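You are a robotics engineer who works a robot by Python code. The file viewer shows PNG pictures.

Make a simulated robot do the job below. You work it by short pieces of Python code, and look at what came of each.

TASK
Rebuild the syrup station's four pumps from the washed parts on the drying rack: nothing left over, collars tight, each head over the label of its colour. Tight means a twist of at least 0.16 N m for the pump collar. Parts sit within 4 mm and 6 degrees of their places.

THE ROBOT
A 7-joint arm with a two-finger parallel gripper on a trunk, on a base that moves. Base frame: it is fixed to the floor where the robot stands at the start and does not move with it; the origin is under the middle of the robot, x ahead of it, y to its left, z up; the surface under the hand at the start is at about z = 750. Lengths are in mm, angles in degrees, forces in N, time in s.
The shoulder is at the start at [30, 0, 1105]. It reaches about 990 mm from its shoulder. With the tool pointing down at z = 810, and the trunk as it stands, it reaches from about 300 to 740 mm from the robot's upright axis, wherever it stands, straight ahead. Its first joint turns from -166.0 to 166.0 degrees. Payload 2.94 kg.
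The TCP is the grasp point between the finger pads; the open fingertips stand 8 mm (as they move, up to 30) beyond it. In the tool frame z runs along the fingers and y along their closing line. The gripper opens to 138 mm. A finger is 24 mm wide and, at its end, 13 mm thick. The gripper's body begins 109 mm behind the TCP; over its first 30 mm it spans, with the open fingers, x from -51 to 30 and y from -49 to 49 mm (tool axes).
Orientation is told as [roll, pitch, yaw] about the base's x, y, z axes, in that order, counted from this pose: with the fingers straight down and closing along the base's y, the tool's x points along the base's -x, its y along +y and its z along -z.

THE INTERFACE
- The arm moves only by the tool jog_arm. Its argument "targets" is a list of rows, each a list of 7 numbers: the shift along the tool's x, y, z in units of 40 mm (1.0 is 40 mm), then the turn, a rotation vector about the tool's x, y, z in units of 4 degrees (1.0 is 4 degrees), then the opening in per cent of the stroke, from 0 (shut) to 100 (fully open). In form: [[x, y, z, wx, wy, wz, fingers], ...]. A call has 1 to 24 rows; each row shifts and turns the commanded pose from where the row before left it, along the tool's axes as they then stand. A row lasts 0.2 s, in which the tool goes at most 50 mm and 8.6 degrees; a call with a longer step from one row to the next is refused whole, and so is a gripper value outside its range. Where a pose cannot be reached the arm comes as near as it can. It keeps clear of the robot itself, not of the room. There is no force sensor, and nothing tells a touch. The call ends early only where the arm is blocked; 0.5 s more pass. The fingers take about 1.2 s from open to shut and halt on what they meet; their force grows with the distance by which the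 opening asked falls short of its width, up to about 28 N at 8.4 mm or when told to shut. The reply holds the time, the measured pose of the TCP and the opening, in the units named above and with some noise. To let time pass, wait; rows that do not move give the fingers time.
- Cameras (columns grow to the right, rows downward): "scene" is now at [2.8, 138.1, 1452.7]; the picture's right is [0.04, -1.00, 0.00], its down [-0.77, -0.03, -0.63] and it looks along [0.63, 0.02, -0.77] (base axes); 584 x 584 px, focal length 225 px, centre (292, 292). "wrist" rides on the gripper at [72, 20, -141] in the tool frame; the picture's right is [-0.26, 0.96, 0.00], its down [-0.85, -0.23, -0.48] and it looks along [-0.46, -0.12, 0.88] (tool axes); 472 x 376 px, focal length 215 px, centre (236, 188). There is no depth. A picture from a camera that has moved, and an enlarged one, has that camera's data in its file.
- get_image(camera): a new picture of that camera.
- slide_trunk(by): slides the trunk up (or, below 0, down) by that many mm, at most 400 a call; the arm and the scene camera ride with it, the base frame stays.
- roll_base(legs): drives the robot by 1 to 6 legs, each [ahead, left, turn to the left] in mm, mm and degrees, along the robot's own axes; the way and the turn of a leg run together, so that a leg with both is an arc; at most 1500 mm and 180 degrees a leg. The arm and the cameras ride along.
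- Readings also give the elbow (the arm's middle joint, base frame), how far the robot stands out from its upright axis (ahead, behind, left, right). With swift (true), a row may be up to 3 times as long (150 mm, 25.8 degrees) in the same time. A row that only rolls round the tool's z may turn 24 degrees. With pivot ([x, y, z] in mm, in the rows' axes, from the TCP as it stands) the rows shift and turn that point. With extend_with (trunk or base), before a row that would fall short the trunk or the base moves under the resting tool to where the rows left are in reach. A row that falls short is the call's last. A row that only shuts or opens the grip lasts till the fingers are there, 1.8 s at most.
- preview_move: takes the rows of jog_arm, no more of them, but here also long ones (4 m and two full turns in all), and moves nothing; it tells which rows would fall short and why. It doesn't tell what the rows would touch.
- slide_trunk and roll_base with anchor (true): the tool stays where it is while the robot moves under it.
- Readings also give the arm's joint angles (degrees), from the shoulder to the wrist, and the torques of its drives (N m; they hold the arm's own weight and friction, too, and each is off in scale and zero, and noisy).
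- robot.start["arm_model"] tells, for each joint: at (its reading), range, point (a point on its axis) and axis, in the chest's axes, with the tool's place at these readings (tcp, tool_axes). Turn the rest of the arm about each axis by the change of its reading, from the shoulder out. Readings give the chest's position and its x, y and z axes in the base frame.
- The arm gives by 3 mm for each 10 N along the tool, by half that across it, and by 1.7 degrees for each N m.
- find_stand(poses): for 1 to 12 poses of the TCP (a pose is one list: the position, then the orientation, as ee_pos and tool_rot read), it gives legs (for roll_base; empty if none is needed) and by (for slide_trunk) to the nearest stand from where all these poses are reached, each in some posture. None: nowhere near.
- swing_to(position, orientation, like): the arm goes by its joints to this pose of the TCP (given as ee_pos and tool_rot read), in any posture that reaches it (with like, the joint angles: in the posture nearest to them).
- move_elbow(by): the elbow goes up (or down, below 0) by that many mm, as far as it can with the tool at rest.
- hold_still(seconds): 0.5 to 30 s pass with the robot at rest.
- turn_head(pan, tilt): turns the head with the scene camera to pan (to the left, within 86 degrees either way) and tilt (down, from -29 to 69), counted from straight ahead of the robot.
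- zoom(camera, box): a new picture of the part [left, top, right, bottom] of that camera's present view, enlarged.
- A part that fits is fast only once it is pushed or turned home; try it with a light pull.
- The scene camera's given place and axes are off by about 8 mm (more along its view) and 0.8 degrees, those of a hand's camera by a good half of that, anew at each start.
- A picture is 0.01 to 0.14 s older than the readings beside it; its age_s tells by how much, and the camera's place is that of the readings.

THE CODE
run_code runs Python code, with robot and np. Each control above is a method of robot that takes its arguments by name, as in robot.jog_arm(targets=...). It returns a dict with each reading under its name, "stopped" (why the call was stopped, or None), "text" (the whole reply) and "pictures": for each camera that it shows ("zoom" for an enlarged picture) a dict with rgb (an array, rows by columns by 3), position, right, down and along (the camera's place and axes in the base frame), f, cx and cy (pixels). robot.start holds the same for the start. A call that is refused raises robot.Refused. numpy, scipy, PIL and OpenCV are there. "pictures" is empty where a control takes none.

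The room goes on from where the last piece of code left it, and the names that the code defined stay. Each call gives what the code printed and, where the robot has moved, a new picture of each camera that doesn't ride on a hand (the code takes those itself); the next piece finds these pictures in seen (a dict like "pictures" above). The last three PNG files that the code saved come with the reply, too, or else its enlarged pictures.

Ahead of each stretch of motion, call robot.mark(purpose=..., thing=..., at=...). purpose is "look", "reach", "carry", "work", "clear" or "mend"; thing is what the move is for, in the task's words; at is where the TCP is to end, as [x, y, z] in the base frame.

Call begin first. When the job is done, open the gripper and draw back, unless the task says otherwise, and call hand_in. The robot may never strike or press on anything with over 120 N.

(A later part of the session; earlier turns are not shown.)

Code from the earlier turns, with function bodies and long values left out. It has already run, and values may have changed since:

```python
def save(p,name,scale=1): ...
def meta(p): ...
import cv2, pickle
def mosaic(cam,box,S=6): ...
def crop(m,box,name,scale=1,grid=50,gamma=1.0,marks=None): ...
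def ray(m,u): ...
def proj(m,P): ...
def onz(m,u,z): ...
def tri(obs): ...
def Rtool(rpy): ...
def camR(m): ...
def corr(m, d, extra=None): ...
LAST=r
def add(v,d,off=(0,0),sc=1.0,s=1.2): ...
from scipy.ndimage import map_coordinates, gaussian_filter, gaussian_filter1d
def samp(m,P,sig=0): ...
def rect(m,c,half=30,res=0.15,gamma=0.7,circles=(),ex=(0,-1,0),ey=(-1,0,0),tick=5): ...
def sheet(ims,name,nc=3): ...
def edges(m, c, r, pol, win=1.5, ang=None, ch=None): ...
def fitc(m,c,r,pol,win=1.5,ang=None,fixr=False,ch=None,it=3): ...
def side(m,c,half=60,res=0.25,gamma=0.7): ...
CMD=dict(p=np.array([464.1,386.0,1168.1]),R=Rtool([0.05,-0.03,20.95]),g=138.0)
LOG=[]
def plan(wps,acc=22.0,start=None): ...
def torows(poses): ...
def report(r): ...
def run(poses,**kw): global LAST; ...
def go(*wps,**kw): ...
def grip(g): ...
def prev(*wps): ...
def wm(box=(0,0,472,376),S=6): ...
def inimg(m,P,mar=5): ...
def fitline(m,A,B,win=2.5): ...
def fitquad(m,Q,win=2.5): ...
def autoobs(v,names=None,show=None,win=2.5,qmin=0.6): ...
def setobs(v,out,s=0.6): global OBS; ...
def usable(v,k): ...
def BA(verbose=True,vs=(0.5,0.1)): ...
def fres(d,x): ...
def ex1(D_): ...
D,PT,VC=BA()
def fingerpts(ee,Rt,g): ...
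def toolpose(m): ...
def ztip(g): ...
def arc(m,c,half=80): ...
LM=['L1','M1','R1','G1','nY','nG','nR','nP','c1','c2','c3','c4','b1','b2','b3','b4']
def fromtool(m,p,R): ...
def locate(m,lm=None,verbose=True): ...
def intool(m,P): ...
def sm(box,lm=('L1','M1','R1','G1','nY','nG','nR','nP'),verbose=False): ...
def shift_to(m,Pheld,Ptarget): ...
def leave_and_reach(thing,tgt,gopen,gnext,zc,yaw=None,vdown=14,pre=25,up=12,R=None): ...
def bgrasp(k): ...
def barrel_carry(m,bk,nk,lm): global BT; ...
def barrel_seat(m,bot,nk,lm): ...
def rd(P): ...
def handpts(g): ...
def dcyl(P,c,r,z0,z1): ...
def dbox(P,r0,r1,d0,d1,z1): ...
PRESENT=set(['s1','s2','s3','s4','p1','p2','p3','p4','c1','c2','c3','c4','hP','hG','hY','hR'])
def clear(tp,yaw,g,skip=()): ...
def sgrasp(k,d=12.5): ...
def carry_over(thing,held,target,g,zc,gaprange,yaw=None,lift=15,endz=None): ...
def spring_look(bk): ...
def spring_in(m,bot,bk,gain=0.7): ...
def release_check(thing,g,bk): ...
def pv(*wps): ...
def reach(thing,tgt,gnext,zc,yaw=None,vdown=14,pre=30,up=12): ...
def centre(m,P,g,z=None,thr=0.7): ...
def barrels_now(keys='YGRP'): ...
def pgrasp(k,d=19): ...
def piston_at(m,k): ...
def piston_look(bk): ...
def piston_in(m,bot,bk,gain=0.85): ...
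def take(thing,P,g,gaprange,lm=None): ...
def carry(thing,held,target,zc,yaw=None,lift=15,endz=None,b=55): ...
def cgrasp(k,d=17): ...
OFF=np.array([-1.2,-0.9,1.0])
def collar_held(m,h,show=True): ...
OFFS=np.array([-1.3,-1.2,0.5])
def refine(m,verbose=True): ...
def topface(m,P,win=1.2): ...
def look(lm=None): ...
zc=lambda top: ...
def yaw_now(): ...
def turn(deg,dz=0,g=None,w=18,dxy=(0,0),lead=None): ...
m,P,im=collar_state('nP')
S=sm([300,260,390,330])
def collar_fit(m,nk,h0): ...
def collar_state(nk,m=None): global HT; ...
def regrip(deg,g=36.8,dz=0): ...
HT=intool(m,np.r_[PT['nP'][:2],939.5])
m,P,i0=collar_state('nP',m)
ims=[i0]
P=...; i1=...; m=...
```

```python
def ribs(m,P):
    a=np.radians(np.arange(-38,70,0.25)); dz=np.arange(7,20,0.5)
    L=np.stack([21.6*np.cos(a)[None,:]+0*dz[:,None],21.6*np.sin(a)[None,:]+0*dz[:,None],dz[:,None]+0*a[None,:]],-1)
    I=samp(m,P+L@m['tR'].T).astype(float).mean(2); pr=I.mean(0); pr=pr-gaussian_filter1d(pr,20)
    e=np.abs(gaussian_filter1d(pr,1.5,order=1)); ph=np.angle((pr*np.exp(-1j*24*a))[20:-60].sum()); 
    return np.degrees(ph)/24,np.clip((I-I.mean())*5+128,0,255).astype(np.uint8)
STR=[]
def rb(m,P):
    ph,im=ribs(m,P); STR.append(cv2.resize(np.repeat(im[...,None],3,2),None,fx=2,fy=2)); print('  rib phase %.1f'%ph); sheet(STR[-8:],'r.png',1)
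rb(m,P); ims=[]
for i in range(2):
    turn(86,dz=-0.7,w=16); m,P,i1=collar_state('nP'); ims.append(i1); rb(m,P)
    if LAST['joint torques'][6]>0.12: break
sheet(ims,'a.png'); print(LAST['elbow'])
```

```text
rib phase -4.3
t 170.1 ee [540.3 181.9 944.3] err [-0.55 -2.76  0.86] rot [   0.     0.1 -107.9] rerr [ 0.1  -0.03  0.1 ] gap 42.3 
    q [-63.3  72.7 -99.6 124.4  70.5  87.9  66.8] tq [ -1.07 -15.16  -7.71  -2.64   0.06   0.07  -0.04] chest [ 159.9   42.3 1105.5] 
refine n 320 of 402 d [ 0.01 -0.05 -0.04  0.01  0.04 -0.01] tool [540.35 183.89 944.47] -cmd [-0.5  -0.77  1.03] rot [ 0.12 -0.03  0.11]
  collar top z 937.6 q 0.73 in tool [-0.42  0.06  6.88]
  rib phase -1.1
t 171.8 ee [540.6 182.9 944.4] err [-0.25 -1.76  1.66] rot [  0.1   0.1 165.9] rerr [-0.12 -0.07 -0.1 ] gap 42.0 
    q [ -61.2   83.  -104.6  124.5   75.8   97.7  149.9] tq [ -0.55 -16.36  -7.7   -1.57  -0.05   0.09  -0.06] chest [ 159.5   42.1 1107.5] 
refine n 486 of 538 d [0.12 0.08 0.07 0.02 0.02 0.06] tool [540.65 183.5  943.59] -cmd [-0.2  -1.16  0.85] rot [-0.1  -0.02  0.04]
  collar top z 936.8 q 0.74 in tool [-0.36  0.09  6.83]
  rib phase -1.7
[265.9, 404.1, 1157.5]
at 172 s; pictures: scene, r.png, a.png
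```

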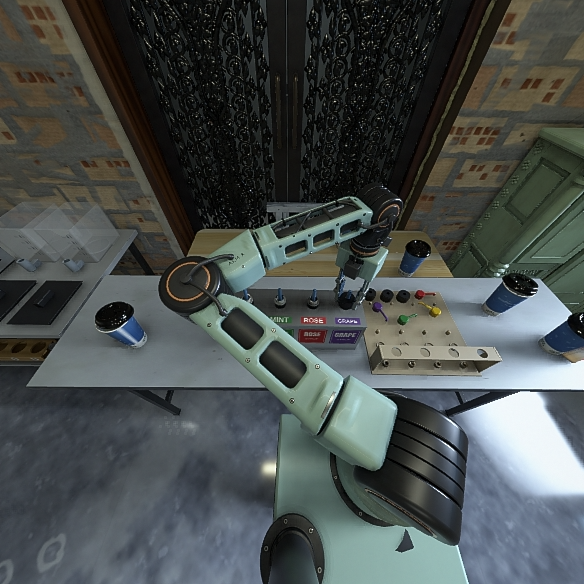

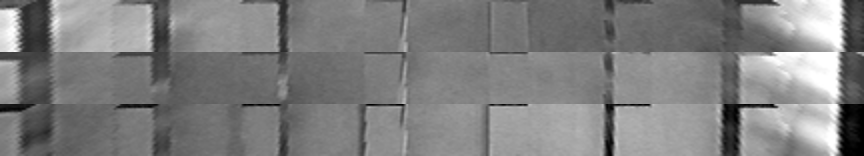

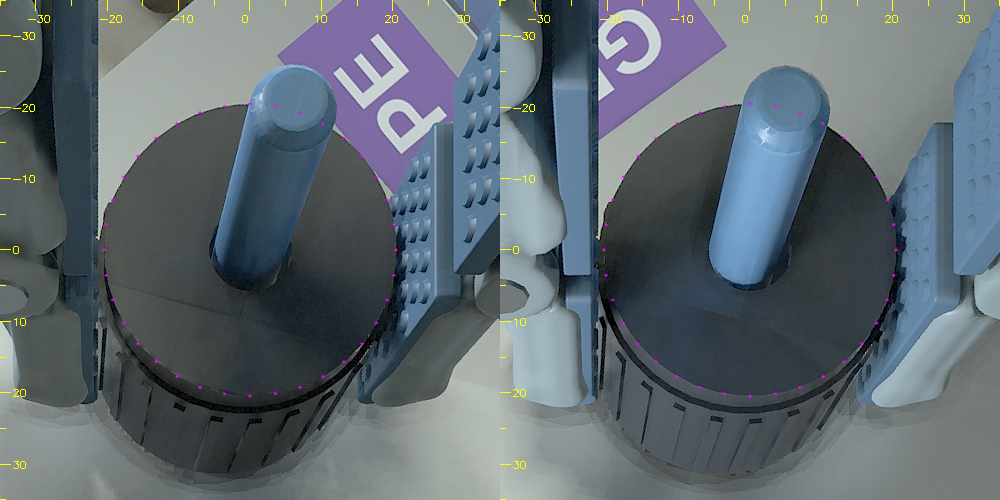

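```python
regrip(312)
m=look(); HT=intool(m,np.r_[PT['nP'][:2],936.8]); print(HT)
m,P,i0=collar_state('nP',m); ims=[i0]; STR=[]; rb(m,P)
for i in range(4):
    turn(78,dz=-0.65,w=16); m,P,i1=collar_state('nP'); ims.append(i1); rb(m,P)
    if LAST['joint torques'][6]>0.1 or LOG[-1]['er'][2]>0.6: break
sheet(ims,'a.png'); print(LAST['elbow'])
```

```text
t 172.3 ee [540.6 182.9 944.4] err [-0.25 -1.76  1.66] rot [  0.1   0.1 165.9] rerr [-0.12 -0.07 -0.1 ] gap 51.6 
    q [ -61.2   82.9 -104.6  124.5   75.8   97.7  149.9] tq [ -0.43 -16.43  -7.4   -1.56  -0.05  -0.02  -0.14] chest [ 159.5   42.1 1107.4] 
t 175.7 ee [539.7 184.9 945.1] err [-1.15  0.24  2.36] rot [  0.2  -0.2 118.2] rerr [0.08 0.27 0.2 ] gap 51.6 
    q [ -60.2   31.8  -73.4  124.3   39.4   53.1 -134.1] tq [ -0.63 -11.02  -4.21  -5.31   0.    -0.02   0.  ] chest [ 159.6   41.8 1105.2] 
t 176.8 ee [539.5 184.8 945.2] err [-1.35  0.14  2.46] rot [  0.3  -0.2 118.2] rerr [0.04 0.36 0.2 ] gap 42.2 
    q [ -60.2   31.9  -73.4  124.3   39.3   53.2 -134. ] tq [ -0.72 -11.55  -3.77  -5.79  -0.01  -0.02  -0.05] chest [ 159.6   41.8 1105.2] 
refine n 368 of 437 d [-0.21  0.11  0.09  0.08 -0.13 -0.01] tool [539.62 184.58 944.05] -cmd [-1.23 -0.08  1.31] rot [0.09 0.08 0.32]
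[ 1.29 -0.07  7.25]
  collar top z 937.1 q 0.77 in tool [ 1.29 -0.07  6.93]
  rib phase -1.4
t 178.4 ee [542.1 184.6 942.8] err [ 1.25 -0.06  0.71] rot [ 0.1 -0.3 39.9] rerr [ 0.27 -0.17 -0.1 ] gap 42.2 
    q [-64.8  48.3 -86.4 124.6  55.4  65.3 -69.6] tq [ -0.54 -12.3   -5.49  -3.27  -0.37   0.34  -0.01] chest [ 159.9   41.9 1105.5] 
refine n 494 of 519 d [-0.08 -0.03 -0.01  0.1  -0.11  0.01] tool [540.87 184.12 943.42] -cmd [ 0.02 -0.54  1.33] rot [ 0.24 -0.35  0.02]
  collar top z 936.1 q 0.76 in tool [ 0.91 -0.1   7.34]
  rib phase -1.2
t 180.0 ee [540.2 181.5 942.3] err [-0.65 -3.16  0.86] rot [  0.   -0.2 -38.2] rerr [-0.12 -0.16 -0.2 ] gap 42.2 
    q [-64.7  63.2 -94.5 124.6  65.3  78.2   0.6] tq [ -0.87 -14.81  -7.22  -3.55  -0.13   0.17  -0.06] chest [ 159.6   41.9 1105.7] 
refine n 327 of 334 d [ 0.01  0.11  0.13 -0.04  0.04  0.02] tool [540.81 183.15 942.95] -cmd [-0.04 -1.51  1.51] rot [-0.21 -0.26  0.01]
  collar top z 935.6 q 0.74 in tool [ 0.67 -0.06  7.39]
  rib phase -1.0
t 181.6 ee [539.9 181.7 942.2] err [-0.95 -2.96  1.41] rot [  -0.2   -0.1 -115.9] rerr [-0.    0.22  0.1 ] gap 42.2 
    q [ -63.    74.3 -100.2  124.5   71.2   89.3   74.1] tq [ -0.74 -15.33  -7.98  -2.69   0.3   -0.07  -0.01] chest [ 161.5   41.5 1104. ] 
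refine n 339 of 394 d [-0.15 -0.   -0.05 -0.01 -0.04  0.01] tool [539.94 183.01 942.23] -cmd [-0.91 -1.64  1.44] rot [-0.04  0.05  0.15]
  collar top z 935.0 q 0.71 in tool [0.58 0.1  7.25]
  rib phase 1.1
t 183.1 ee [539.  183.9 941.7] err [-1.85 -0.76  1.56] rot [  0.   -0.1 166. ] rerr [ 0.02  0.1  -0.  ] gap 42.2 
    q [ -61.1   83.1 -104.6  124.7   75.9   98.   149.7] tq [ -0.28 -15.77  -7.76  -2.12   0.05   0.    -0.02] chest [ 160.5   42.9 1104.9] 
refine n 481 of 533 d [-0.05  0.07 -0.11  0.05  0.02  0.02] tool [539.67 183.65 941.38] -cmd [-1.18 -1.01  1.24] rot [0.09 0.05 0.  ]
  collar top z 934.2 q 0.74 in tool [0.64 0.02 7.13]
  rib phase 3.3
[270.0, 400.1, 1158.6]
at 183 s; pictures: scene, r.png, a.png
```

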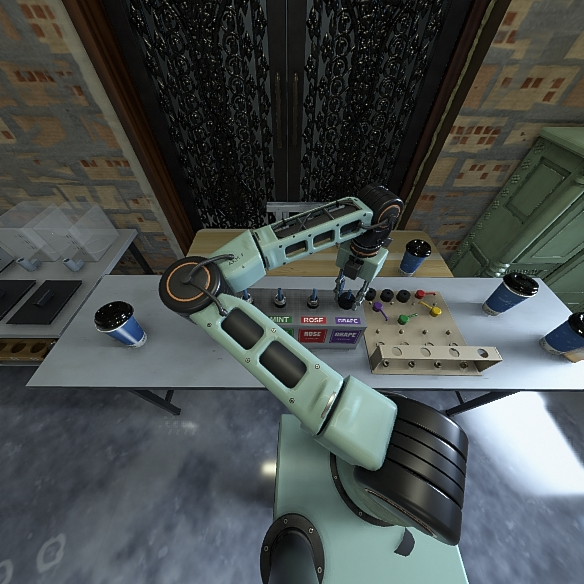

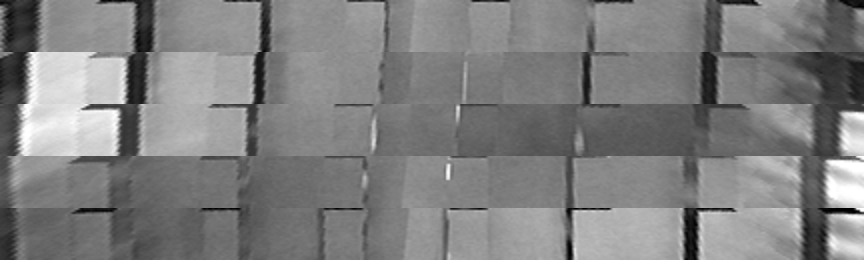

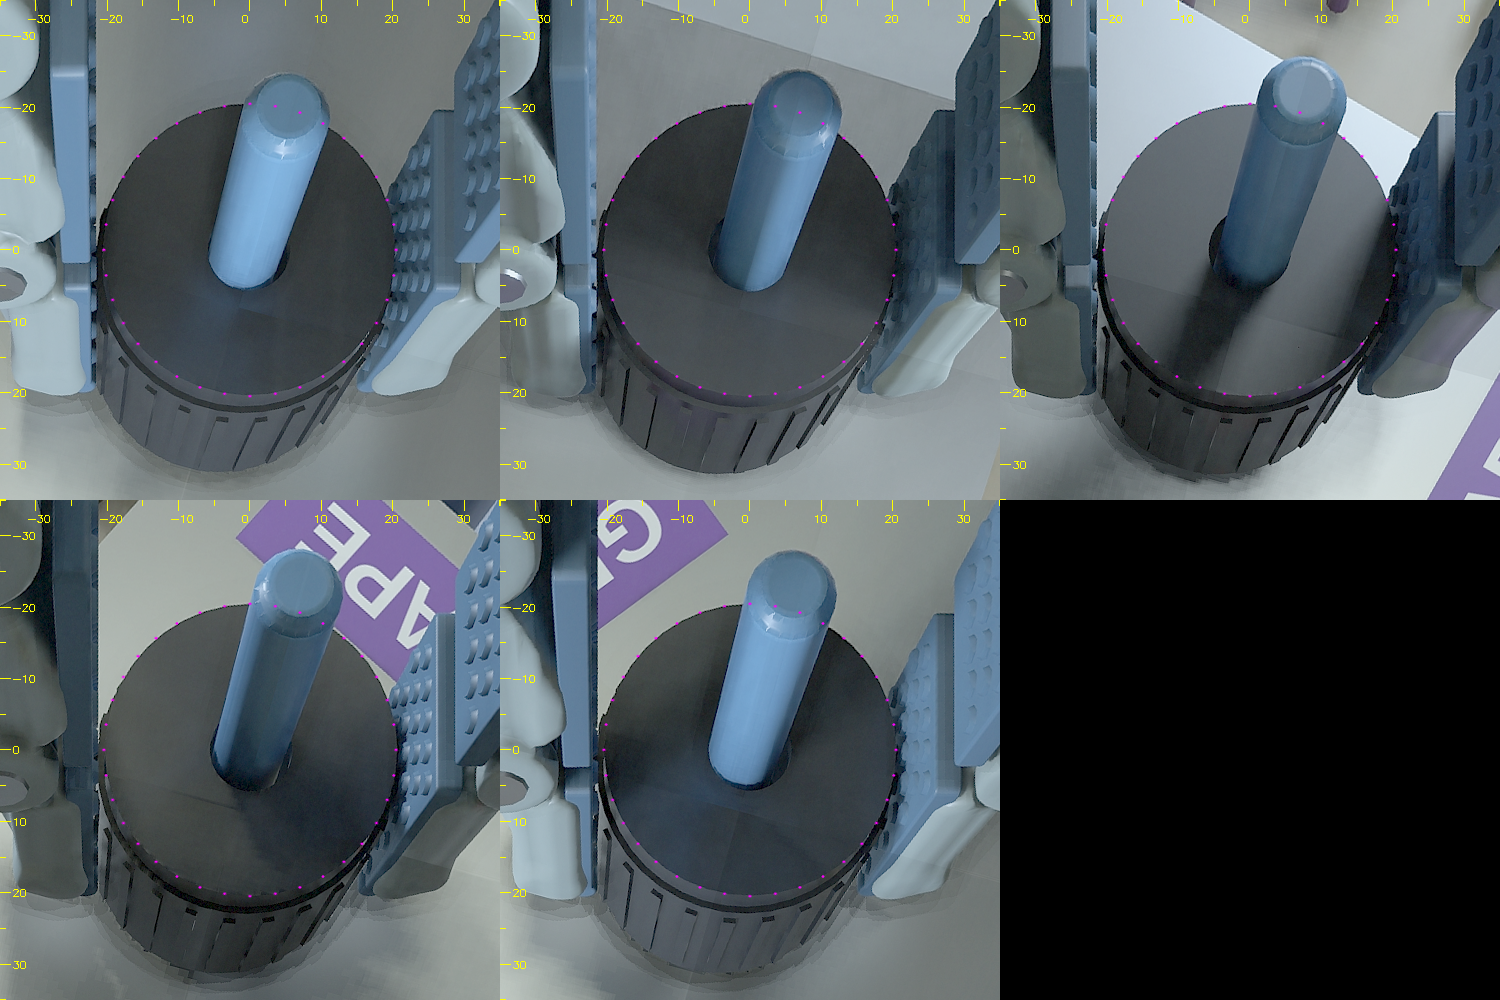

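```python
regrip(312)
m=look(); HT=intool(m,np.r_[PT['nP'][:2],934.2]); print(HT)
m,P,i0=collar_state('nP',m); ims=[i0]; STR=[]; rb(m,P)
for i in range(6):
    turn(52,dz=-0.43,w=16); m,P,i1=collar_state('nP'); ims.append(i1); rb(m,P)
    if LAST['joint torques'][6]>0.1 or LOG[-1]['er'][2]>0.6: break
sheet(ims[-3:],'a.png'); print(LAST['elbow'])
```

```text
t 183.6 ee [539.1 183.9 941.7] err [-1.75 -0.76  1.56] rot [  0.   -0.1 165.9] rerr [ 0.02  0.1  -0.1 ] gap 51.8 
    q [ -61.1   83.1 -104.6  124.6   75.9   98.   149.8] tq [ -0.54 -16.56  -7.28  -1.54  -0.07   0.    -0.09] chest [ 160.4   42.8 1104.9] 
t 187.1 ee [540.7 183.6 940.7] err [-0.15 -1.06  0.56] rot [  0.    0.  118.3] rerr [0.  0.  0.3] gap 51.8 
    q [ -60.6   32.9  -74.3  124.4   40.6   53.5 -135.1] tq [ -0.81 -11.44  -4.2   -5.21   0.     0.11   0.04] chest [ 160.    42.3 1103.4] 
t 188.1 ee [540.2 183.5 940.8] err [-0.65 -1.16  0.66] rot [  0.1   0.  118.3] rerr [-0.05  0.09  0.3 ] gap 42.5 
    q [ -60.6   32.9  -74.3  124.4   40.6   53.5 -135.1] tq [ -1.15 -11.07  -4.11  -5.71  -0.07  -0.11   0.05] chest [ 160.    42.3 1103.4] 
refine n 370 of 449 d [-0.29  0.14  0.8   0.04 -0.04  0.01] tool [539.98 183.85 942.07] -cmd [-0.87 -0.81  1.93] rot [ 0.   -0.05  0.29]
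[ 0.46 -0.09  7.87]
  collar top z 934.5 q 0.76 in tool [ 0.46 -0.09  7.56]
  rib phase 3.0
t 189.5 ee [540.5 183.5 940.3] err [-0.35 -1.16  0.59] rot [ 0.1  0.  66.1] rerr [0.04 0.09 0.1 ] gap 42.5 
    q [-64.   43.3 -82.8 124.5  51.   61.1 -92.1] tq [ -0.41 -11.94  -5.19  -5.06   0.18   0.16   0.02] chest [ 160.    42.3 1103.9] 
refine n 587 of 619 d [-0.11  0.07 -0.09  0.09 -0.12  0.01] tool [540.24 183.81 941.52] -cmd [-0.61 -0.85  1.81] rot [ 0.05 -0.15  0.28]
  collar top z 933.7 q 0.74 in tool [ 0.29 -0.16  7.79]
  rib phase 2.4
t 190.9 ee [540.4 183.3 941.2] err [-0.45 -1.36  1.92] rot [ 0.  -0.3 14.1] rerr [ 0.07 -0.29  0.1 ] gap 42.5 
    q [-65.1  54.4 -89.8 124.8  59.9  70.2 -47.6] tq [ -0.68 -13.02  -6.12  -2.88  -0.4    0.43  -0.01] chest [ 160.2   42.4 1103.8] 
refine n 436 of 441 d [-0.06 -0.07  0.07  0.1  -0.09  0.01] tool [540.32 183.52 941.19] -cmd [-0.53 -1.14  1.91] rot [ 0.15 -0.39  0.32]
  collar top z 933.3 q 0.82 in tool [ 0.1  -0.03  7.85]
  rib phase 2.6
t 192.2 ee [540.4 183.  940.8] err [-0.45 -1.66  1.95] rot [  0.3  -0.2 -38.2] rerr [ 0.11 -0.34 -0.2 ] gap 42.5 
    q [-64.6  63.6 -94.5 124.7  65.7  78.6   0.4] tq [ -1.49 -14.22  -6.89  -3.4    0.3    0.52   0.04] chest [ 160.1   42.1 1103.8] 
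refine n 326 of 334 d [ 0.    0.15  0.09 -0.07  0.05  0.03] tool [540.41 183.42 940.83] -cmd [-0.44 -1.24  1.98] rot [-0.04 -0.14  0.02]
  collar top z 933.0 q 0.68 in tool [ 0.17 -0.03  7.87]
  rib phase 2.9
t 193.6 ee [540.1 183.8 939. ] err [-0.75 -0.86  0.58] rot [  0.   -0.2 -89.8] rerr [-0.2 -0.   0.2] gap 42.1 
    q [-63.6  71.6 -98.2 124.6  70.1  86.1  49.1] tq [ -0.31 -14.82  -6.9   -2.     0.02   0.02   0.35] chest [ 160.2   43.8 1105.7] 
refine n 339 of 404 d [ 0.13  0.01 -0.   -0.04  0.12 -0.  ] tool [540.3  184.11 940.49] -cmd [-0.55 -0.55  2.07] rot [-0.16  0.05  0.43]
  collar top z 932.7 q 0.71 in tool [-0.6  -0.02  7.81]
  rib phase -4.1
[251.8, 388.2, 1224.6]
at 194 s; pictures: scene, r.png, a.png
```

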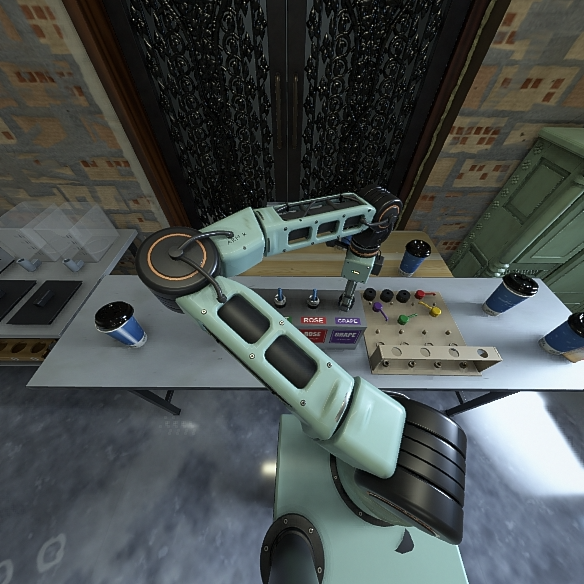

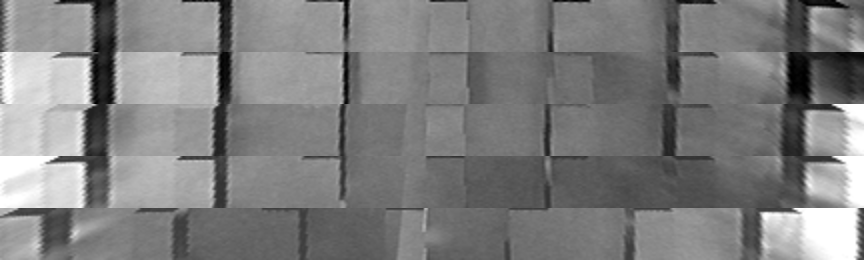

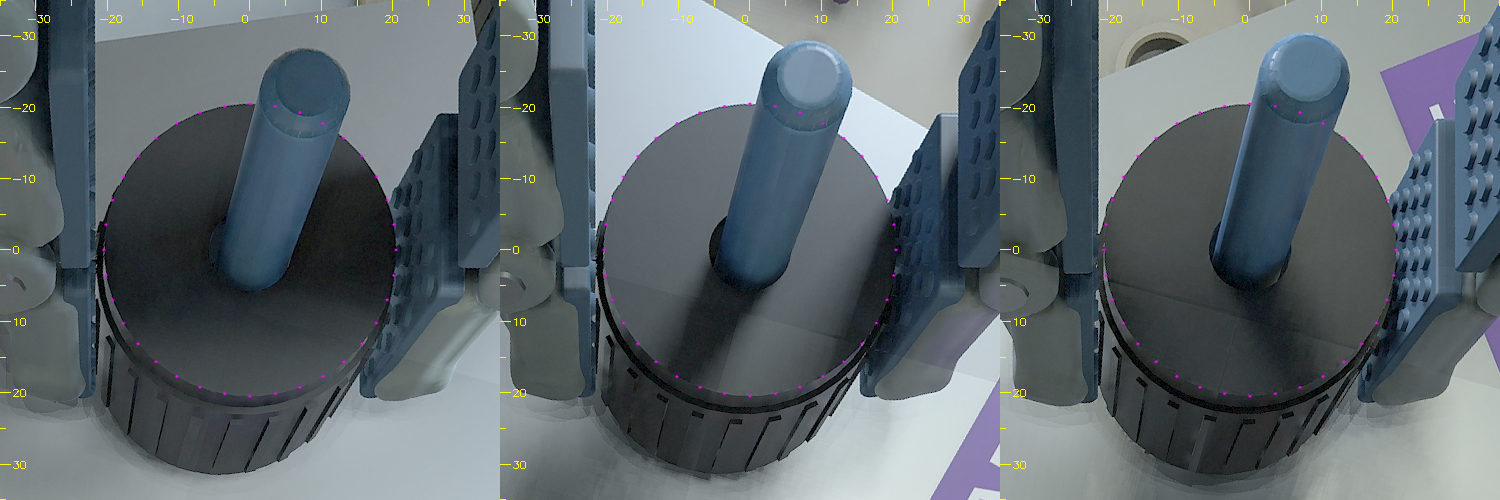

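```python
free=[l['tq'][6] for l in LOG if l['t']<150]; print('free q7 torque',np.mean(free),np.std(free))
loose=[l['tq'][6] for l in LOG if 155<l['t']<193 and l['gap']<45]; print('loose turning',np.mean(loose),np.std(loose))
for i in range(2):
    r=robot.hold_still(seconds=0.5); LAST=r; report(r)
```

```text
free q7 torque -0.054461538461538464 0.04719943836793528
loose turning -0.02055555555555556 0.05104161942552613
t 194.1 ee [540.1 183.8 939. ] err [-0.75 -0.86  0.58] rot [  0.   -0.1 -89.9] rerr [-0.1 -0.   0.1] gap 42.1 
    q [-63.6  71.6 -98.3 124.6  70.2  86.1  49.1] tq [ -0.28 -14.5   -6.65  -2.23  -0.09   0.03   0.33] chest [ 160.2   43.8 1105.6] 
t 194.6 ee [540.  183.8 939. ] err [-0.85 -0.86  0.58] rot [  0.   -0.1 -89.9] rerr [-0.1 -0.   0.1] gap 42.1 
    q [-63.6  71.6 -98.3 124.6  70.2  86.1  49.1] tq [ -0.75 -14.3   -6.53  -1.69   0.06  -0.13   0.23] chest [ 160.2   43.8 1105.6]
at 195 s; pictures: scene
```

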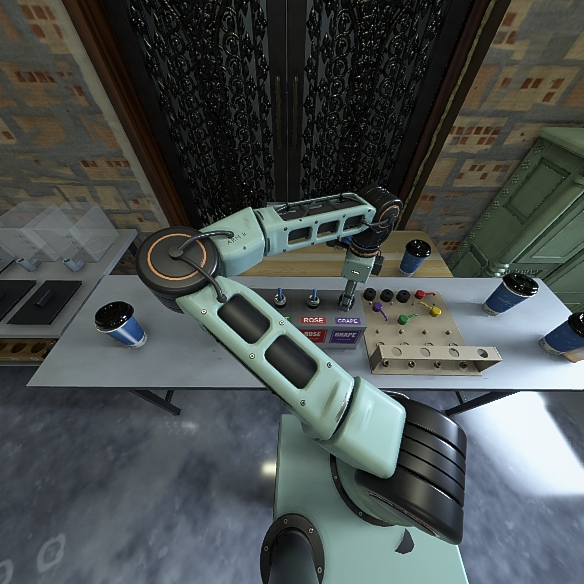

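```python
YW=-90.0   # unwrapped commanded yaw
print(yaw_now())
def travel_wps(t,yaw1,zc,up,vup,zfree0,zfree1,pre,vdown,g=None,b0=45,b1=45):
    """straight up, over at zc, straight down; the hand turns between the heights zfree0 and zfree1"""
    p=CMD['p'].copy(); t=np.array(t,float); g=CMD['g'] if g is None else g
    z0=max(zfree0,p[2]+up+1); z1=min(max(zfree1,t[2]+pre+1),zc-1)
    A=np.array([p[0],p[1],zc]);B=np.array([t[0],t[1],zc])
    L=[zc-z0,np.linalg.norm(B-A),zc-z1]; f=np.cumsum(L)/sum(L); y=lambda a:YW+(yaw1-YW)*a
    w_=[dict(p=p+[0,0,up],v=vup),dict(p=[p[0],p[1],z0],v=40),dict(p=A,b=b0,v=42,yaw=y(f[0]),w=8),dict(p=(A+B)/2,yaw=y((f[0]+f[1])/2),w=8,g=g),dict(p=B,b=b1,yaw=y(f[1]),w=8),dict(p=[t[0],t[1],z1],v=36,yaw=yaw1,w=8)]
    if pre>0: w_.append(dict(p=t+[0,0,pre],v=34))
    w_.append(dict(p=t,v=vdown)); return w_
def runsplit(ps):
    # a long path goes in as few calls as possible; the cut falls on the slow last part
    return run(ps)
def reach2(thing,t,yaw1,g,zc=1030,up=24,zfree1=880,pre=40,vdown=14):
    global YW
    w_=travel_wps(t,yaw1,zc,up,22,0,zfree1,pre,vdown,g,b0=30,b1=55); print('rows',len(plan(w_)))
    assert pv(*w_)
    robot.mark(purpose='reach',thing=thing,at=[float(a) for a in t]); go(*w_); YW=yaw1; print('elbow',LAST['elbow'])
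w_=travel_wps(cgrasp('c3')-OFF,95,1030,24,22,0,880,40,14,56,b0=30,b1=55); ps=plan(w_); print(len(ps)); print(np.array(torows(ps)))
print([(y,)+clear(cgrasp('c3'),y,56,['c3']) for y in (75,80,85,90,95,100)])
pv(*w_)
```

```text
-89.99999999999999
30
[[ 0.    0.   -0.39  0.    0.    0.   26.67]
 [ 0.    0.   -0.54  0.    0.   -1.12 26.67]
 [ 0.    0.   -0.55  0.    0.   -1.96 26.67]
 [-0.06  0.05 -0.47  0.    0.   -1.96 26.67]
 [-0.24  0.14 -0.27  0.    0.   -1.96 28.35]
 [-0.44  0.18 -0.07  0.    0.   -1.96 31.62]
 [-0.53  0.14  0.    0.    0.   -1.96 34.87]
 [-0.54  0.06  0.    0.    0.   -1.96 38.13]
 [-0.55 -0.01  0.    0.    0.   -1.96 40.58]
 [-0.54 -0.09  0.    0.    0.   -1.96 40.58]
 [-0.52 -0.16  0.    0.    0.   -1.96 40.58]
 [-0.5  -0.23  0.    0.    0.   -1.96 40.58]
 [-0.46 -0.29  0.    0.    0.   -1.96 40.58]
 [-0.42 -0.35  0.    0.    0.   -1.96 40.58]
 [-0.36 -0.41  0.    0.    0.   -1.96 40.58]
 [-0.3  -0.45  0.01  0.    0.   -1.96 40.58]
 [-0.2  -0.4   0.09  0.    0.   -1.96 40.58]
 [-0.11 -0.33  0.2   0.    0.   -1.96 40.58]
 [-0.04 -0.23  0.31  0.    0.   -1.96 40.58]
 [-0.01 -0.13  0.42  0.    0.   -1.96 40.58]
 [ 0.   -0.02  0.52  0.    0.   -1.96 40.58]
 [ 0.    0.    0.55  0.    0.   -1.96 40.58]
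 [ 0.    0.    0.55  0.    0.   -1.96 40.58]
 [ 0.    0.    0.55  0.    0.   -1.96 40.58]
 [ 0.    0.    0.55  0.    0.   -1.96 40.58]
 [ 0.    0.    0.7   0.    0.   -0.05 40.58]
 [ 0.    0.    0.46  0.    0.    0.   40.58]
 [ 0.    0.    0.34  0.    0.    0.   40.58]
 [ 0.    0.    0.34  0.    0.    0.   40.58]
 [ 0.    0.    0.24  0.    0.    0.   40.58]]
[(75, 9.1, 'peg1'), (80, 10.9, 'peg1'), (85, 13.6, 'peg1'), (90, 16.8, 'peg1'), (95, 20.3, 'peg1'), (100, 20.6, 'peg2')]
every row is in reach
at 195 s; pictures: scene
```

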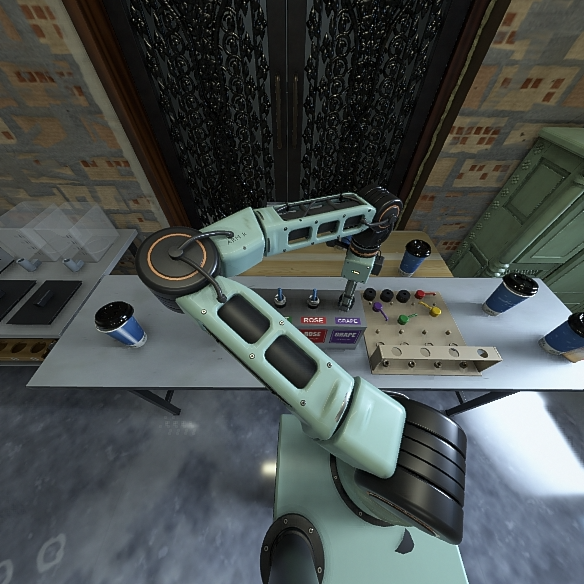

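```python
def hover_wps(t,yaw1,zc,up,vup,g,b0=30,b1=55,zfree0=0):
    p=CMD['p'].copy(); t=np.array(t,float); z0=max(zfree0,p[2]+up)
    A=np.array([p[0],p[1],zc]);B=np.array([t[0],t[1],zc])
    L=[zc-z0,np.linalg.norm(B-A),zc-t[2]]; f=np.cumsum(L)/sum(L); y=lambda a:YW+(yaw1-YW)*a
    w_=[dict(p=p+[0,0,up],v=vup)]
    if z0>p[2]+up+1: w_.append(dict(p=[p[0],p[1],z0],v=40))
    return w_+[dict(p=A,b=b0,v=42,yaw=y(f[0]),w=8.4),dict(p=(A+B)/2,yaw=y((f[0]+f[1])/2),w=8.4,g=g),dict(p=B,b=b1,yaw=y(f[1]),w=8.4),dict(p=t,v=36,yaw=yaw1,w=8.4)]
def to_hover(thing,t,yaw1,g,zc=1030,up=12,hov=62):
    global YW
    w_=hover_wps(np.array(t)+[0,0,hov],yaw1,zc,up,22,g); print('rows',len(plan(w_)))
    assert pv(*w_)
    robot.mark(purpose='reach',thing=thing,at=[float(a) for a in t]); go(*w_); YW=yaw1; print('elbow',LAST['elbow'])
def letgo(thing,g):
    p=CMD['p']; robot.mark(purpose='clear',thing=thing,at=[p[0],p[1],p[2]+70]); return grip(g)
letgo('pump collar',56)
to_hover('pump collar',cgrasp('c3')-OFF,85,56)
m=locate(wm(),['c1','c2','G1','R1']); c,rr,q=fitc(m,PT['c3'],5.72,1); print(c-PT['c3'],rr,q)
crop(m,[600,400,2400,1800],'a.png',0.7,gamma=0.7)
```

```text
t 195.1 ee [540.3 182.4 938.9] err [-0.55 -2.26  0.48] rot [  0.    0.  -89.8] rerr [0.  0.  0.2] gap 56.5 
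    q [-63.6  71.6 -98.1 124.7  70.3  86.   49.1] tq [ -0.63 -14.51  -7.39  -2.56   0.     0.     0.  ] chest [ 160.3   43.8 1105.5] 
rows 23
every row is in reach
t 200.2 ee [769.5  -6.3 858.6] err [-0.82 -0.61 -0.05] rot [ 0.3  0.1 85.1] rerr [-0.07  0.31  0.1 ] gap 56.5 
    q [  -3.4   59.9  -51.8   80.6   49.3   63.7 -120.7] tq [ -1.01 -24.4   -5.75  -4.84  -0.07  -0.03   0.  ] chest [ 159.6   41.2 1103.9] 
elbow [490.9, 159.5, 1268.0]
locate [] rms -1.00 tool [769.52  -6.47 859.24] -cmd [-0.8  -0.78  0.59] rot [-0.03  0.17  0.13]
[-0.59 -0.58  0.  ] 5.694242324682627 0.8083333333333333
at 200 s; pictures: scene, a.png
```

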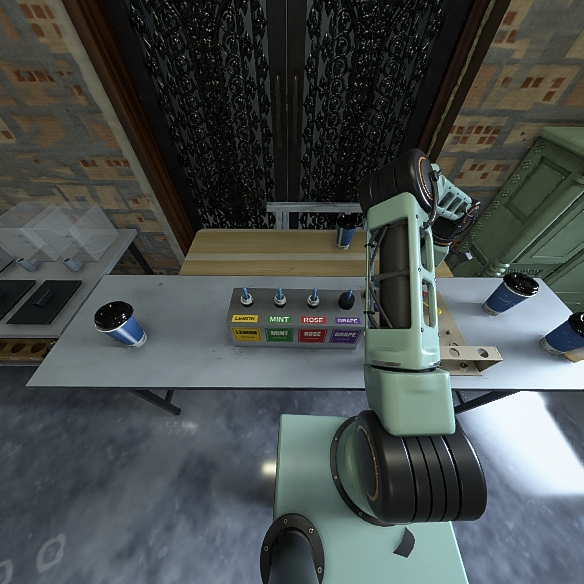

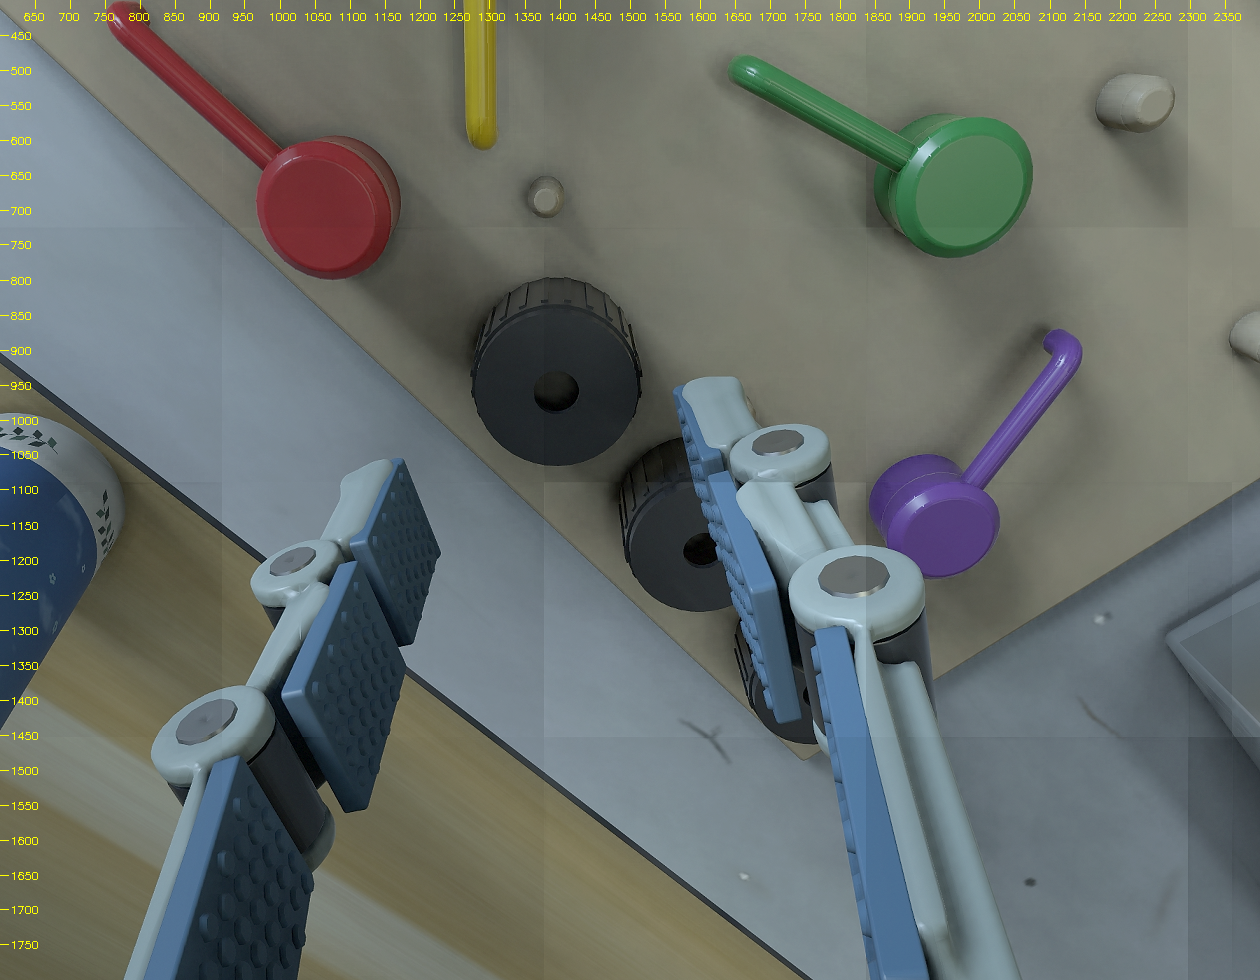

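```python
def down_to(m,P,dz,g=None,v=14):
    t=np.array(P)+[0,0,dz]-(m['tp']-CMD['p'])
    go(dict(p=t+[0,0,25],b=15,v=28),dict(p=t,v=v))
def collar_take(k,m,c):
    global HT
    down_to(m,c,12.3)
    r=grip(36.8); assert 41<r['finger_gap']<45
    m=locate(wm(),[a for a in LM if a!=k])
    P=np.array([m['tp'][0],m['tp'][1],785.35]); c,c2=topface(m,P,win=1.8); c,c2=topface(m,c2,win=1.0); HT=intool(m,(c+c2)/2); print('held',HT)
    PRESENT.discard(k); LM.remove(k)
    return m
def carry2(thing,held,target,yaw1,zc,lift=20,zfree0=850,endz=None):
    global YW
    t=np.array(target,float)-Rtool([0,0,yaw1])@held-OFFS
    w_=hover_wps(np.array([t[0],t[1],min(t[2]+28,zc-5)]),yaw1,zc,lift,15,CMD['g'],b0=55,b1=18,zfree0=zfree0)+[dict(p=t,v=16)]
    print('rows',len(plan(w_))); assert pv(*w_)
    robot.mark(purpose='carry',thing=thing,at=[t[0],t[1],t[2] if endz is None else endz]); go(*w_); YW=yaw1; print('elbow',LAST['elbow'])
def collar_hover(nk):
    global HT
    m=look(); P=m['tp']+m['tR']@HT; c,c2=topface(m,P); c=(c+c2)/2; HT=intool(m,c); print('top-neck',c-PT[nk],'HT',HT)
    sheet([rect(m,c,30,0.1,gamma=0.5,circles=[(c,20.45),(c,5.72)]),rect(m,PT[nk]+[0,0,52],10,0.0333,gamma=0.5,circles=[(PT[nk],3.2)])],'a.png')
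    return m,c
m=collar_take('c3',m,c); OFFS=np.array([-1.0,-1.1,1.0])
carry2('pump collar',HT,PT['nR']+[0,-0.1,63],133,1045,endz=953)
m,c=collar_hover('nR')
```

```text
t 201.4 ee [768.1  -7.8 798.3] err [-1.22 -1.41  1.23] rot [ 0.2  0.  85. ] rerr [0.02 0.2  0.  ] gap 56.5 
    q [  -1.8   65.1  -48.7   80.7   53.    58.5 -122.6] tq [ -0.77 -25.29  -5.82  -4.51  -0.02  -0.03  -0.08] chest [ 160.7   42.4 1105.8] 
t 202.2 ee [768.   -7.7 798.5] err [-1.32 -1.31  1.43] rot [ 0.2  0.  85. ] rerr [0.02 0.2  0.  ] gap 42.2 
    q [  -1.8   65.1  -48.7   80.8   53.    58.5 -122.7] tq [ -0.42 -24.24  -5.63  -4.44  -0.07   0.05  -0.06] chest [ 160.7   42.4 1105.8] 
locate [] rms -1.00 tool [768.02  -7.85 798.49] -cmd [-1.31 -1.45  1.43] rot [-0.03  0.12  0.02]
rim [-0.15  0.2   0.  ] 0.87 hole [-0.13  0.31  0.  ] 0.93
rim [-0.02 -0.1   0.  ] 0.88 hole [ 0. -0.  0.] 0.93
held [-0.25  0.13 13.14]
rows 19
every row is in reach
t 206.4 ee [505.5 271.7 990.6] err [ 0.24 -1.45  0.41] rot [  0.1   0.2 133.1] rerr [-0.21 -0.06  0.1 ] gap 42.2 
    q [ -68.8   17.5  -62.7  119.8   19.2   53.5 -116.5] tq [ -0.92 -10.88  -2.52  -6.84  -0.12  -0.01   0.05] chest [ 160.8   42.5 1105.7] 
elbow [217.8, 173.6, 1442.3]
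refine n 603 of 633 d [-0.02 -0.09  0.02  0.04  0.   -0.01] tool [504.7  271.32 989.85] -cmd [-0.56 -1.82 -0.35] rot [-0.13 -0.09  0.2 ]
rim [ 0.08 -0.06  0.  ] 0.92 hole [-0.02  0.02  0.  ] 0.91
top-neck [ 0.49 -0.88 61.65] HT [-0.22  0.13 13.15]
at 206 s; pictures: scene, a.png
```

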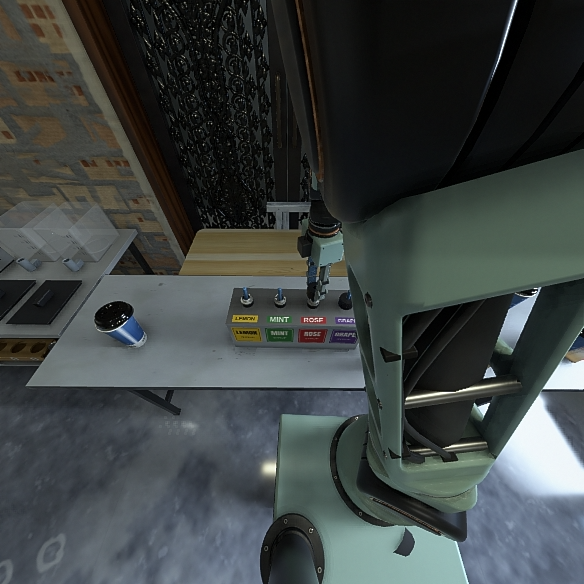

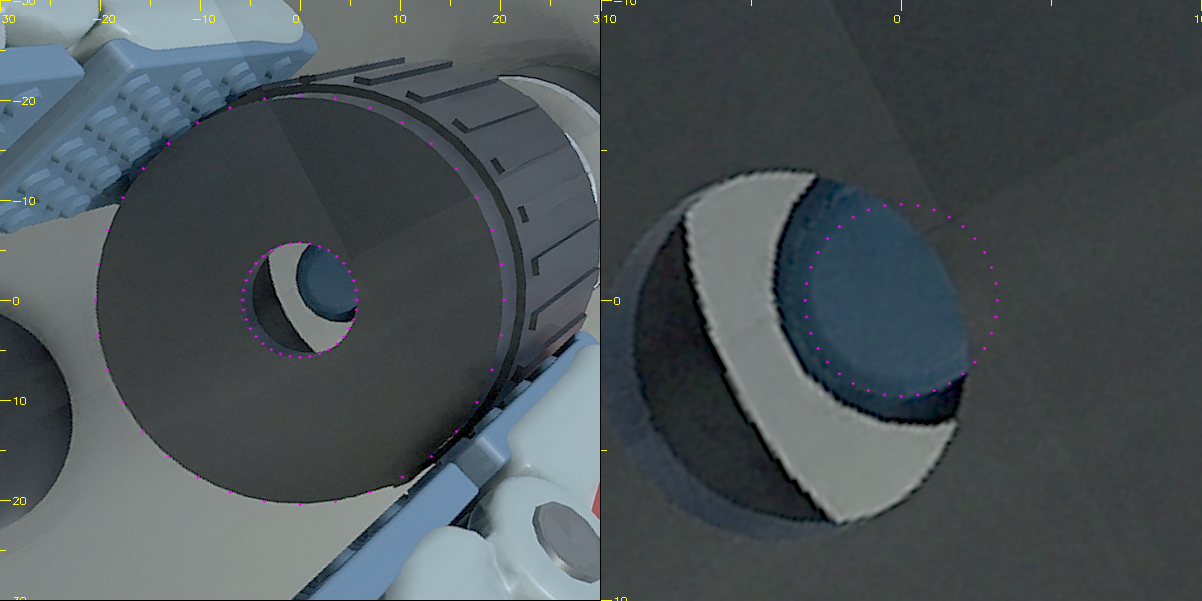

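```python
def collar_on(m,c,nk,aim=(0,0)):
    t=CMD['p']+0.8*np.r_[(PT[nk]+[aim[0],aim[1],0]-c)[:2],0]; zc=lambda top: top+HT[2]-0.8
    go(dict(p=t+[0,0,-3],b=1.5,v=4),dict(p=[t[0],t[1],zc(964)],v=6),dict(p=[t[0],t[1],zc(950)],v=10),dict(p=[t[0],t[1],zc(940.7)],v=4))
    return collar_state(nk)
def stroke(deg,w=21):
    global YW
    r=turn(deg,dz=-3.0*deg/360,w=w); YW-=deg; return r
def rewind(deg):
    global YW
    grip(52); turn(-deg,w=23.5); YW+=deg; grip(36.8)
m,P,i0=collar_on(m,c,'nR'); z0=P[2]; HT=intool(m,P)
assert 940.5<z0<944
robot.mark(purpose='work',thing='pump collar',at=[float(a) for a in CMD['p']-[0,0,9]])
stroke(295); m,P,i1=collar_state('nR'); print('went down',z0-P[2],LAST['elbow'])
sheet([i0,i1],'a.png')
```

```text
t 208.1 ee [503.7 270.6 954.8] err [-1.16 -3.25  1.75] rot [  0.1   0.1 133.2] rerr [-0.14  0.    0.2 ] gap 42.2 
    q [ -64.9   21.9  -59.1  122.    24.9   49.1 -121.4] tq [-0.42 -9.31 -1.59 -4.96 -0.03  0.04  0.07] chest [ 160.4   42.2 1106. ] 
refine n 601 of 649 d [-0.05 -0.03  0.17  0.03 -0.05  0.  ] tool [504.3  271.8  955.76] -cmd [-0.56 -2.05  2.72] rot [-0.06 -0.08  0.28]
  collar top z 942.0 q 0.83 in tool [-0.56 -0.07 13.8 ]
t 211.8 ee [503.5 272.9 953.7] err [-1.36 -0.95  3.11] rot [   0.     0.3 -161.9] rerr [ 0.09 -0.29  0.1 ] gap 42.2 
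    q [ -76.7   74.4 -101.   122.4   71.1   90.3  135.5] tq [ -0.16 -14.01  -6.21  -2.23   0.01  -0.03   0.06] chest [ 158.8   41.7 1107. ] 
refine n 559 of 632 d [-0.16 -0.1   0.09  0.07 -0.11 -0.  ] tool [504.21 272.18 953.11] -cmd [-0.65 -1.67  2.52] rot [ 0.11 -0.38  0.21]
  collar top z 939.7 q 0.76 in tool [-0.29 -0.13 13.41]
went down 2.2620932238766045 [177.9, 400.0, 1208.5]
at 212 s; pictures: scene, a.png
```

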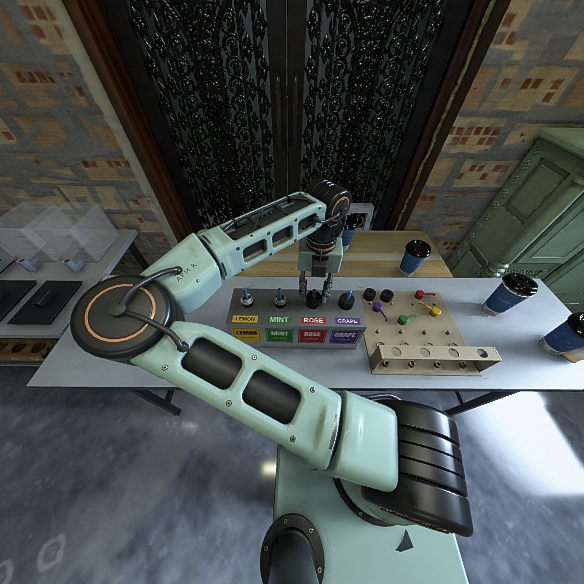

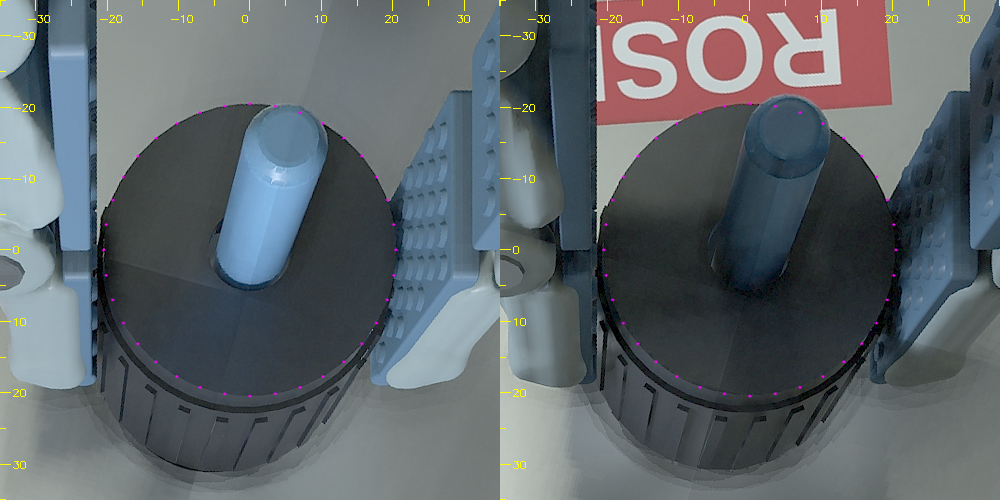

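```python
def screw_rest(nk,done,first_back):
    global HT
    ims=[]; zt=942.0-3.0*done/360
    back=first_back
    for i in range(2):
        rewind(back); stroke(290); done+=290; back=290; zt=942.0-3.0*done/360
        m=look(); HT=intool(m,np.r_[PT[nk][:2],zt]); m,P,im=collar_state(nk,m); print('turned',done,'expected',round(zt,1),LAST['elbow'])
        assert abs(P[2]-zt)<1.2 and LAST['joint torques'][6]<0.17
    rewind(290); m=look(); HT=intool(m,P); m,P,im=collar_state(nk,m); STR.clear(); rb(m,P)
    stroke(1142-done,w=19); done=1142
    m,P,im=collar_state(nk); rb(m,P); sheet([im],'a.png')
    return m,P
m,P=screw_rest('nR',295,280)
```

```text
t 212.3 ee [503.4 272.8 950. ] err [-1.46 -1.05 -0.59] rot [   0.1    0.  -161.8] rerr [-0.1  -0.03  0.2 ] gap 51.9 
    q [ -76.5   74.4 -100.6  122.4   71.2   90.3  135.5] tq [ -0.87 -15.32  -8.    -2.13   0.    -0.04  -0.07] chest [ 159.    41.9 1106.8] 
t 215.3 ee [504.7 271.8 951.6] err [-0.16 -2.05  1.01] rot [  0.1   0.1 118.4] rerr [-0.14  0.04  0.4 ] gap 51.9 
    q [ -67.6   24.7  -63.   122.2   28.9   50.  -110.3] tq [ -0.23 -10.76  -2.67  -5.8   -0.05   0.02   0.03] chest [ 159.7   42.  1104.8] 
t 216.4 ee [504.7 271.8 951.3] err [-0.16 -2.05  0.71] rot [  0.3   0.2 117.9] rerr [-0.32  0.17 -0.1 ] gap 42.0 
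    q [ -67.7   24.8  -63.1  122.1   29.1   50.1 -109.8] tq [ -0.4  -11.7   -3.09  -6.01  -0.02   0.02  -0.06] chest [ 159.7   42.  1104.7] 
t 219.9 ee [504.8 272.1 949.3] err [-0.06 -1.75  1.13] rot [   0.1    0.1 -172.1] rerr [-0.09 -0.11 -0.1 ] gap 41.5 
    q [ -76.3   76.  -101.2  122.6   72.2   91.6  145.3] tq [ -0.17 -15.49  -7.86  -3.47   0.47  -0.18   0.01] chest [ 159.5   41.9 1106.3] 
refine n 535 of 654 d [-0.17 -0.14  0.01  0.07 -0.08 -0.01] tool [503.54 272.11 948.96] -cmd [-1.32 -1.74  0.79] rot [ 0.01 -0.17 -0.1 ]
  collar top z 937.3 q 0.68 in tool [ 0.42 -0.07 11.68]
turned 585 expected 937.1 [178.2, 401.7, 1201.6]
t 220.4 ee [505.5 273.  948.7] err [ 0.64 -0.85  0.53] rot [   0.1    0.1 -171.7] rerr [-0.08 -0.11  0.3 ] gap 51.9 
    q [ -76.2   75.9 -101.1  122.4   72.2   91.5  145. ] tq [ -0.56 -16.42  -7.81  -2.09  -0.08  -0.02  -0.1 ] chest [ 159.7   42.  1106.2] 
t 223.8 ee [503.7 272.2 949.1] err [-1.16 -1.65  0.93] rot [  0.1   0.  118.1] rerr [-0.05  0.09  0.1 ] gap 51.9 
    q [ -67.9   25.3  -63.7  122.2   29.9   50.2 -110.8] tq [ -0.27 -11.82  -2.74  -6.03  -0.16   0.02  -0.06] chest [ 159.2   41.3 1104.4] 
t 224.8 ee [503.7 271.9 947. ] err [-1.16 -1.95 -1.17] rot [  0.3   0.  118.2] rerr [-0.14  0.26  0.2 ] gap 42.8 
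    q [ -67.8   25.3  -63.5  122.3   29.9   50.  -110.9] tq [ -0.67 -12.68  -3.49  -6.71  -0.04   0.    -0.06] chest [ 159.3   41.4 1104.3] 
t 228.2 ee [503.7 272.1 945.3] err [-1.16 -1.75 -0.45] rot [   0.1    0.3 -172. ] rerr [-0.06 -0.31 -0.  ] gap 42.8 
    q [ -76.4   76.  -101.   122.8   72.4   91.3  145. ] tq [ -0.45 -15.42  -8.13  -2.39   0.18  -0.03   0.04] chest [ 159.2   43.1 1104.9] 
refine n 517 of 628 d [-0.13 -0.12 -0.03  0.06 -0.04 -0.01] tool [503.58 272.08 945.8 ] -cmd [-1.28 -1.77  0.04] rot [ 0.07 -0.24  0.11]
  collar top z 934.9 q 0.74 in tool [ 0.37 -0.1  10.93]
turned 875 expected 934.7 [178.3, 403.0, 1195.9]
t 228.7 ee [503.8 272.2 945.2] err [-1.06 -1.65 -0.55] rot [   0.1    0.3 -172. ] rerr [-0.06 -0.31 -0.  ] gap 52.2 
    q [ -76.4   76.  -101.   122.8   72.4   91.3  145. ] tq [ -0.22 -15.71  -7.48  -2.08  -0.07   0.    -0.12] chest [ 159.2   43.  1104.9] 
t 232.0 ee [504.1 272.6 945.6] err [-0.76 -1.25 -0.15] rot [  0.1   0.  118.3] rerr [-0.05  0.09  0.3 ] gap 52.2 
    q [ -67.9   26.1  -63.9  122.5   31.1   49.9 -112.2] tq [ -0.16 -11.48  -3.08  -6.58  -0.01   0.05  -0.08] chest [ 159.2   43.1 1104.4] 
t 233.0 ee [503.9 272.6 945.4] err [-0.96 -1.25 -0.35] rot [  0.    0.1 118. ] rerr [-0.09 -0.05  0.  ] gap 42.8 
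    q [ -68.    26.2  -63.9  122.5   31.2   49.9 -111.8] tq [ -0.47 -11.96  -3.02  -5.99   0.02  -0.07  -0.02] chest [ 159.2   43.  1104.4] 
refine n 489 of 539 d [ 0.2  -0.28 -0.14  0.03  0.05  0.07] tool [503.9  272.51 946.08] -cmd [-0.96 -1.34  0.32] rot [-0.04  0.11  0.15]
  collar top z 934.8 q 0.79 in tool [ 0.28  0.02 11.29]
  rib phase -4.1
t 236.7 ee [502.8 272.6 943.6] err [-2.06 -1.25  0.07] rot [   0.2    0.  -148.6] rerr [-0.17 -0.1   0.4 ] gap 42.8 
    q [-76.9  73.5 -99.7 122.7  70.8  88.8 122.5] tq [ -0.19 -16.02  -7.09  -2.3    0.12   0.25   0.09] chest [ 161.2   41.9 1102.9] 
refine n 540 of 636 d [ 0.29  0.05  0.52 -0.01 -0.13  0.08] tool [503.47 271.97 944.23] -cmd [-1.39 -1.88  0.71] rot [-0.11 -0.21  0.5 ]
  collar top z 933.2 q 0.77 in tool [ 0.55 -0.   10.99]
  rib phase -0.7
at 237 s; pictures: scene, r.png, a.png
```

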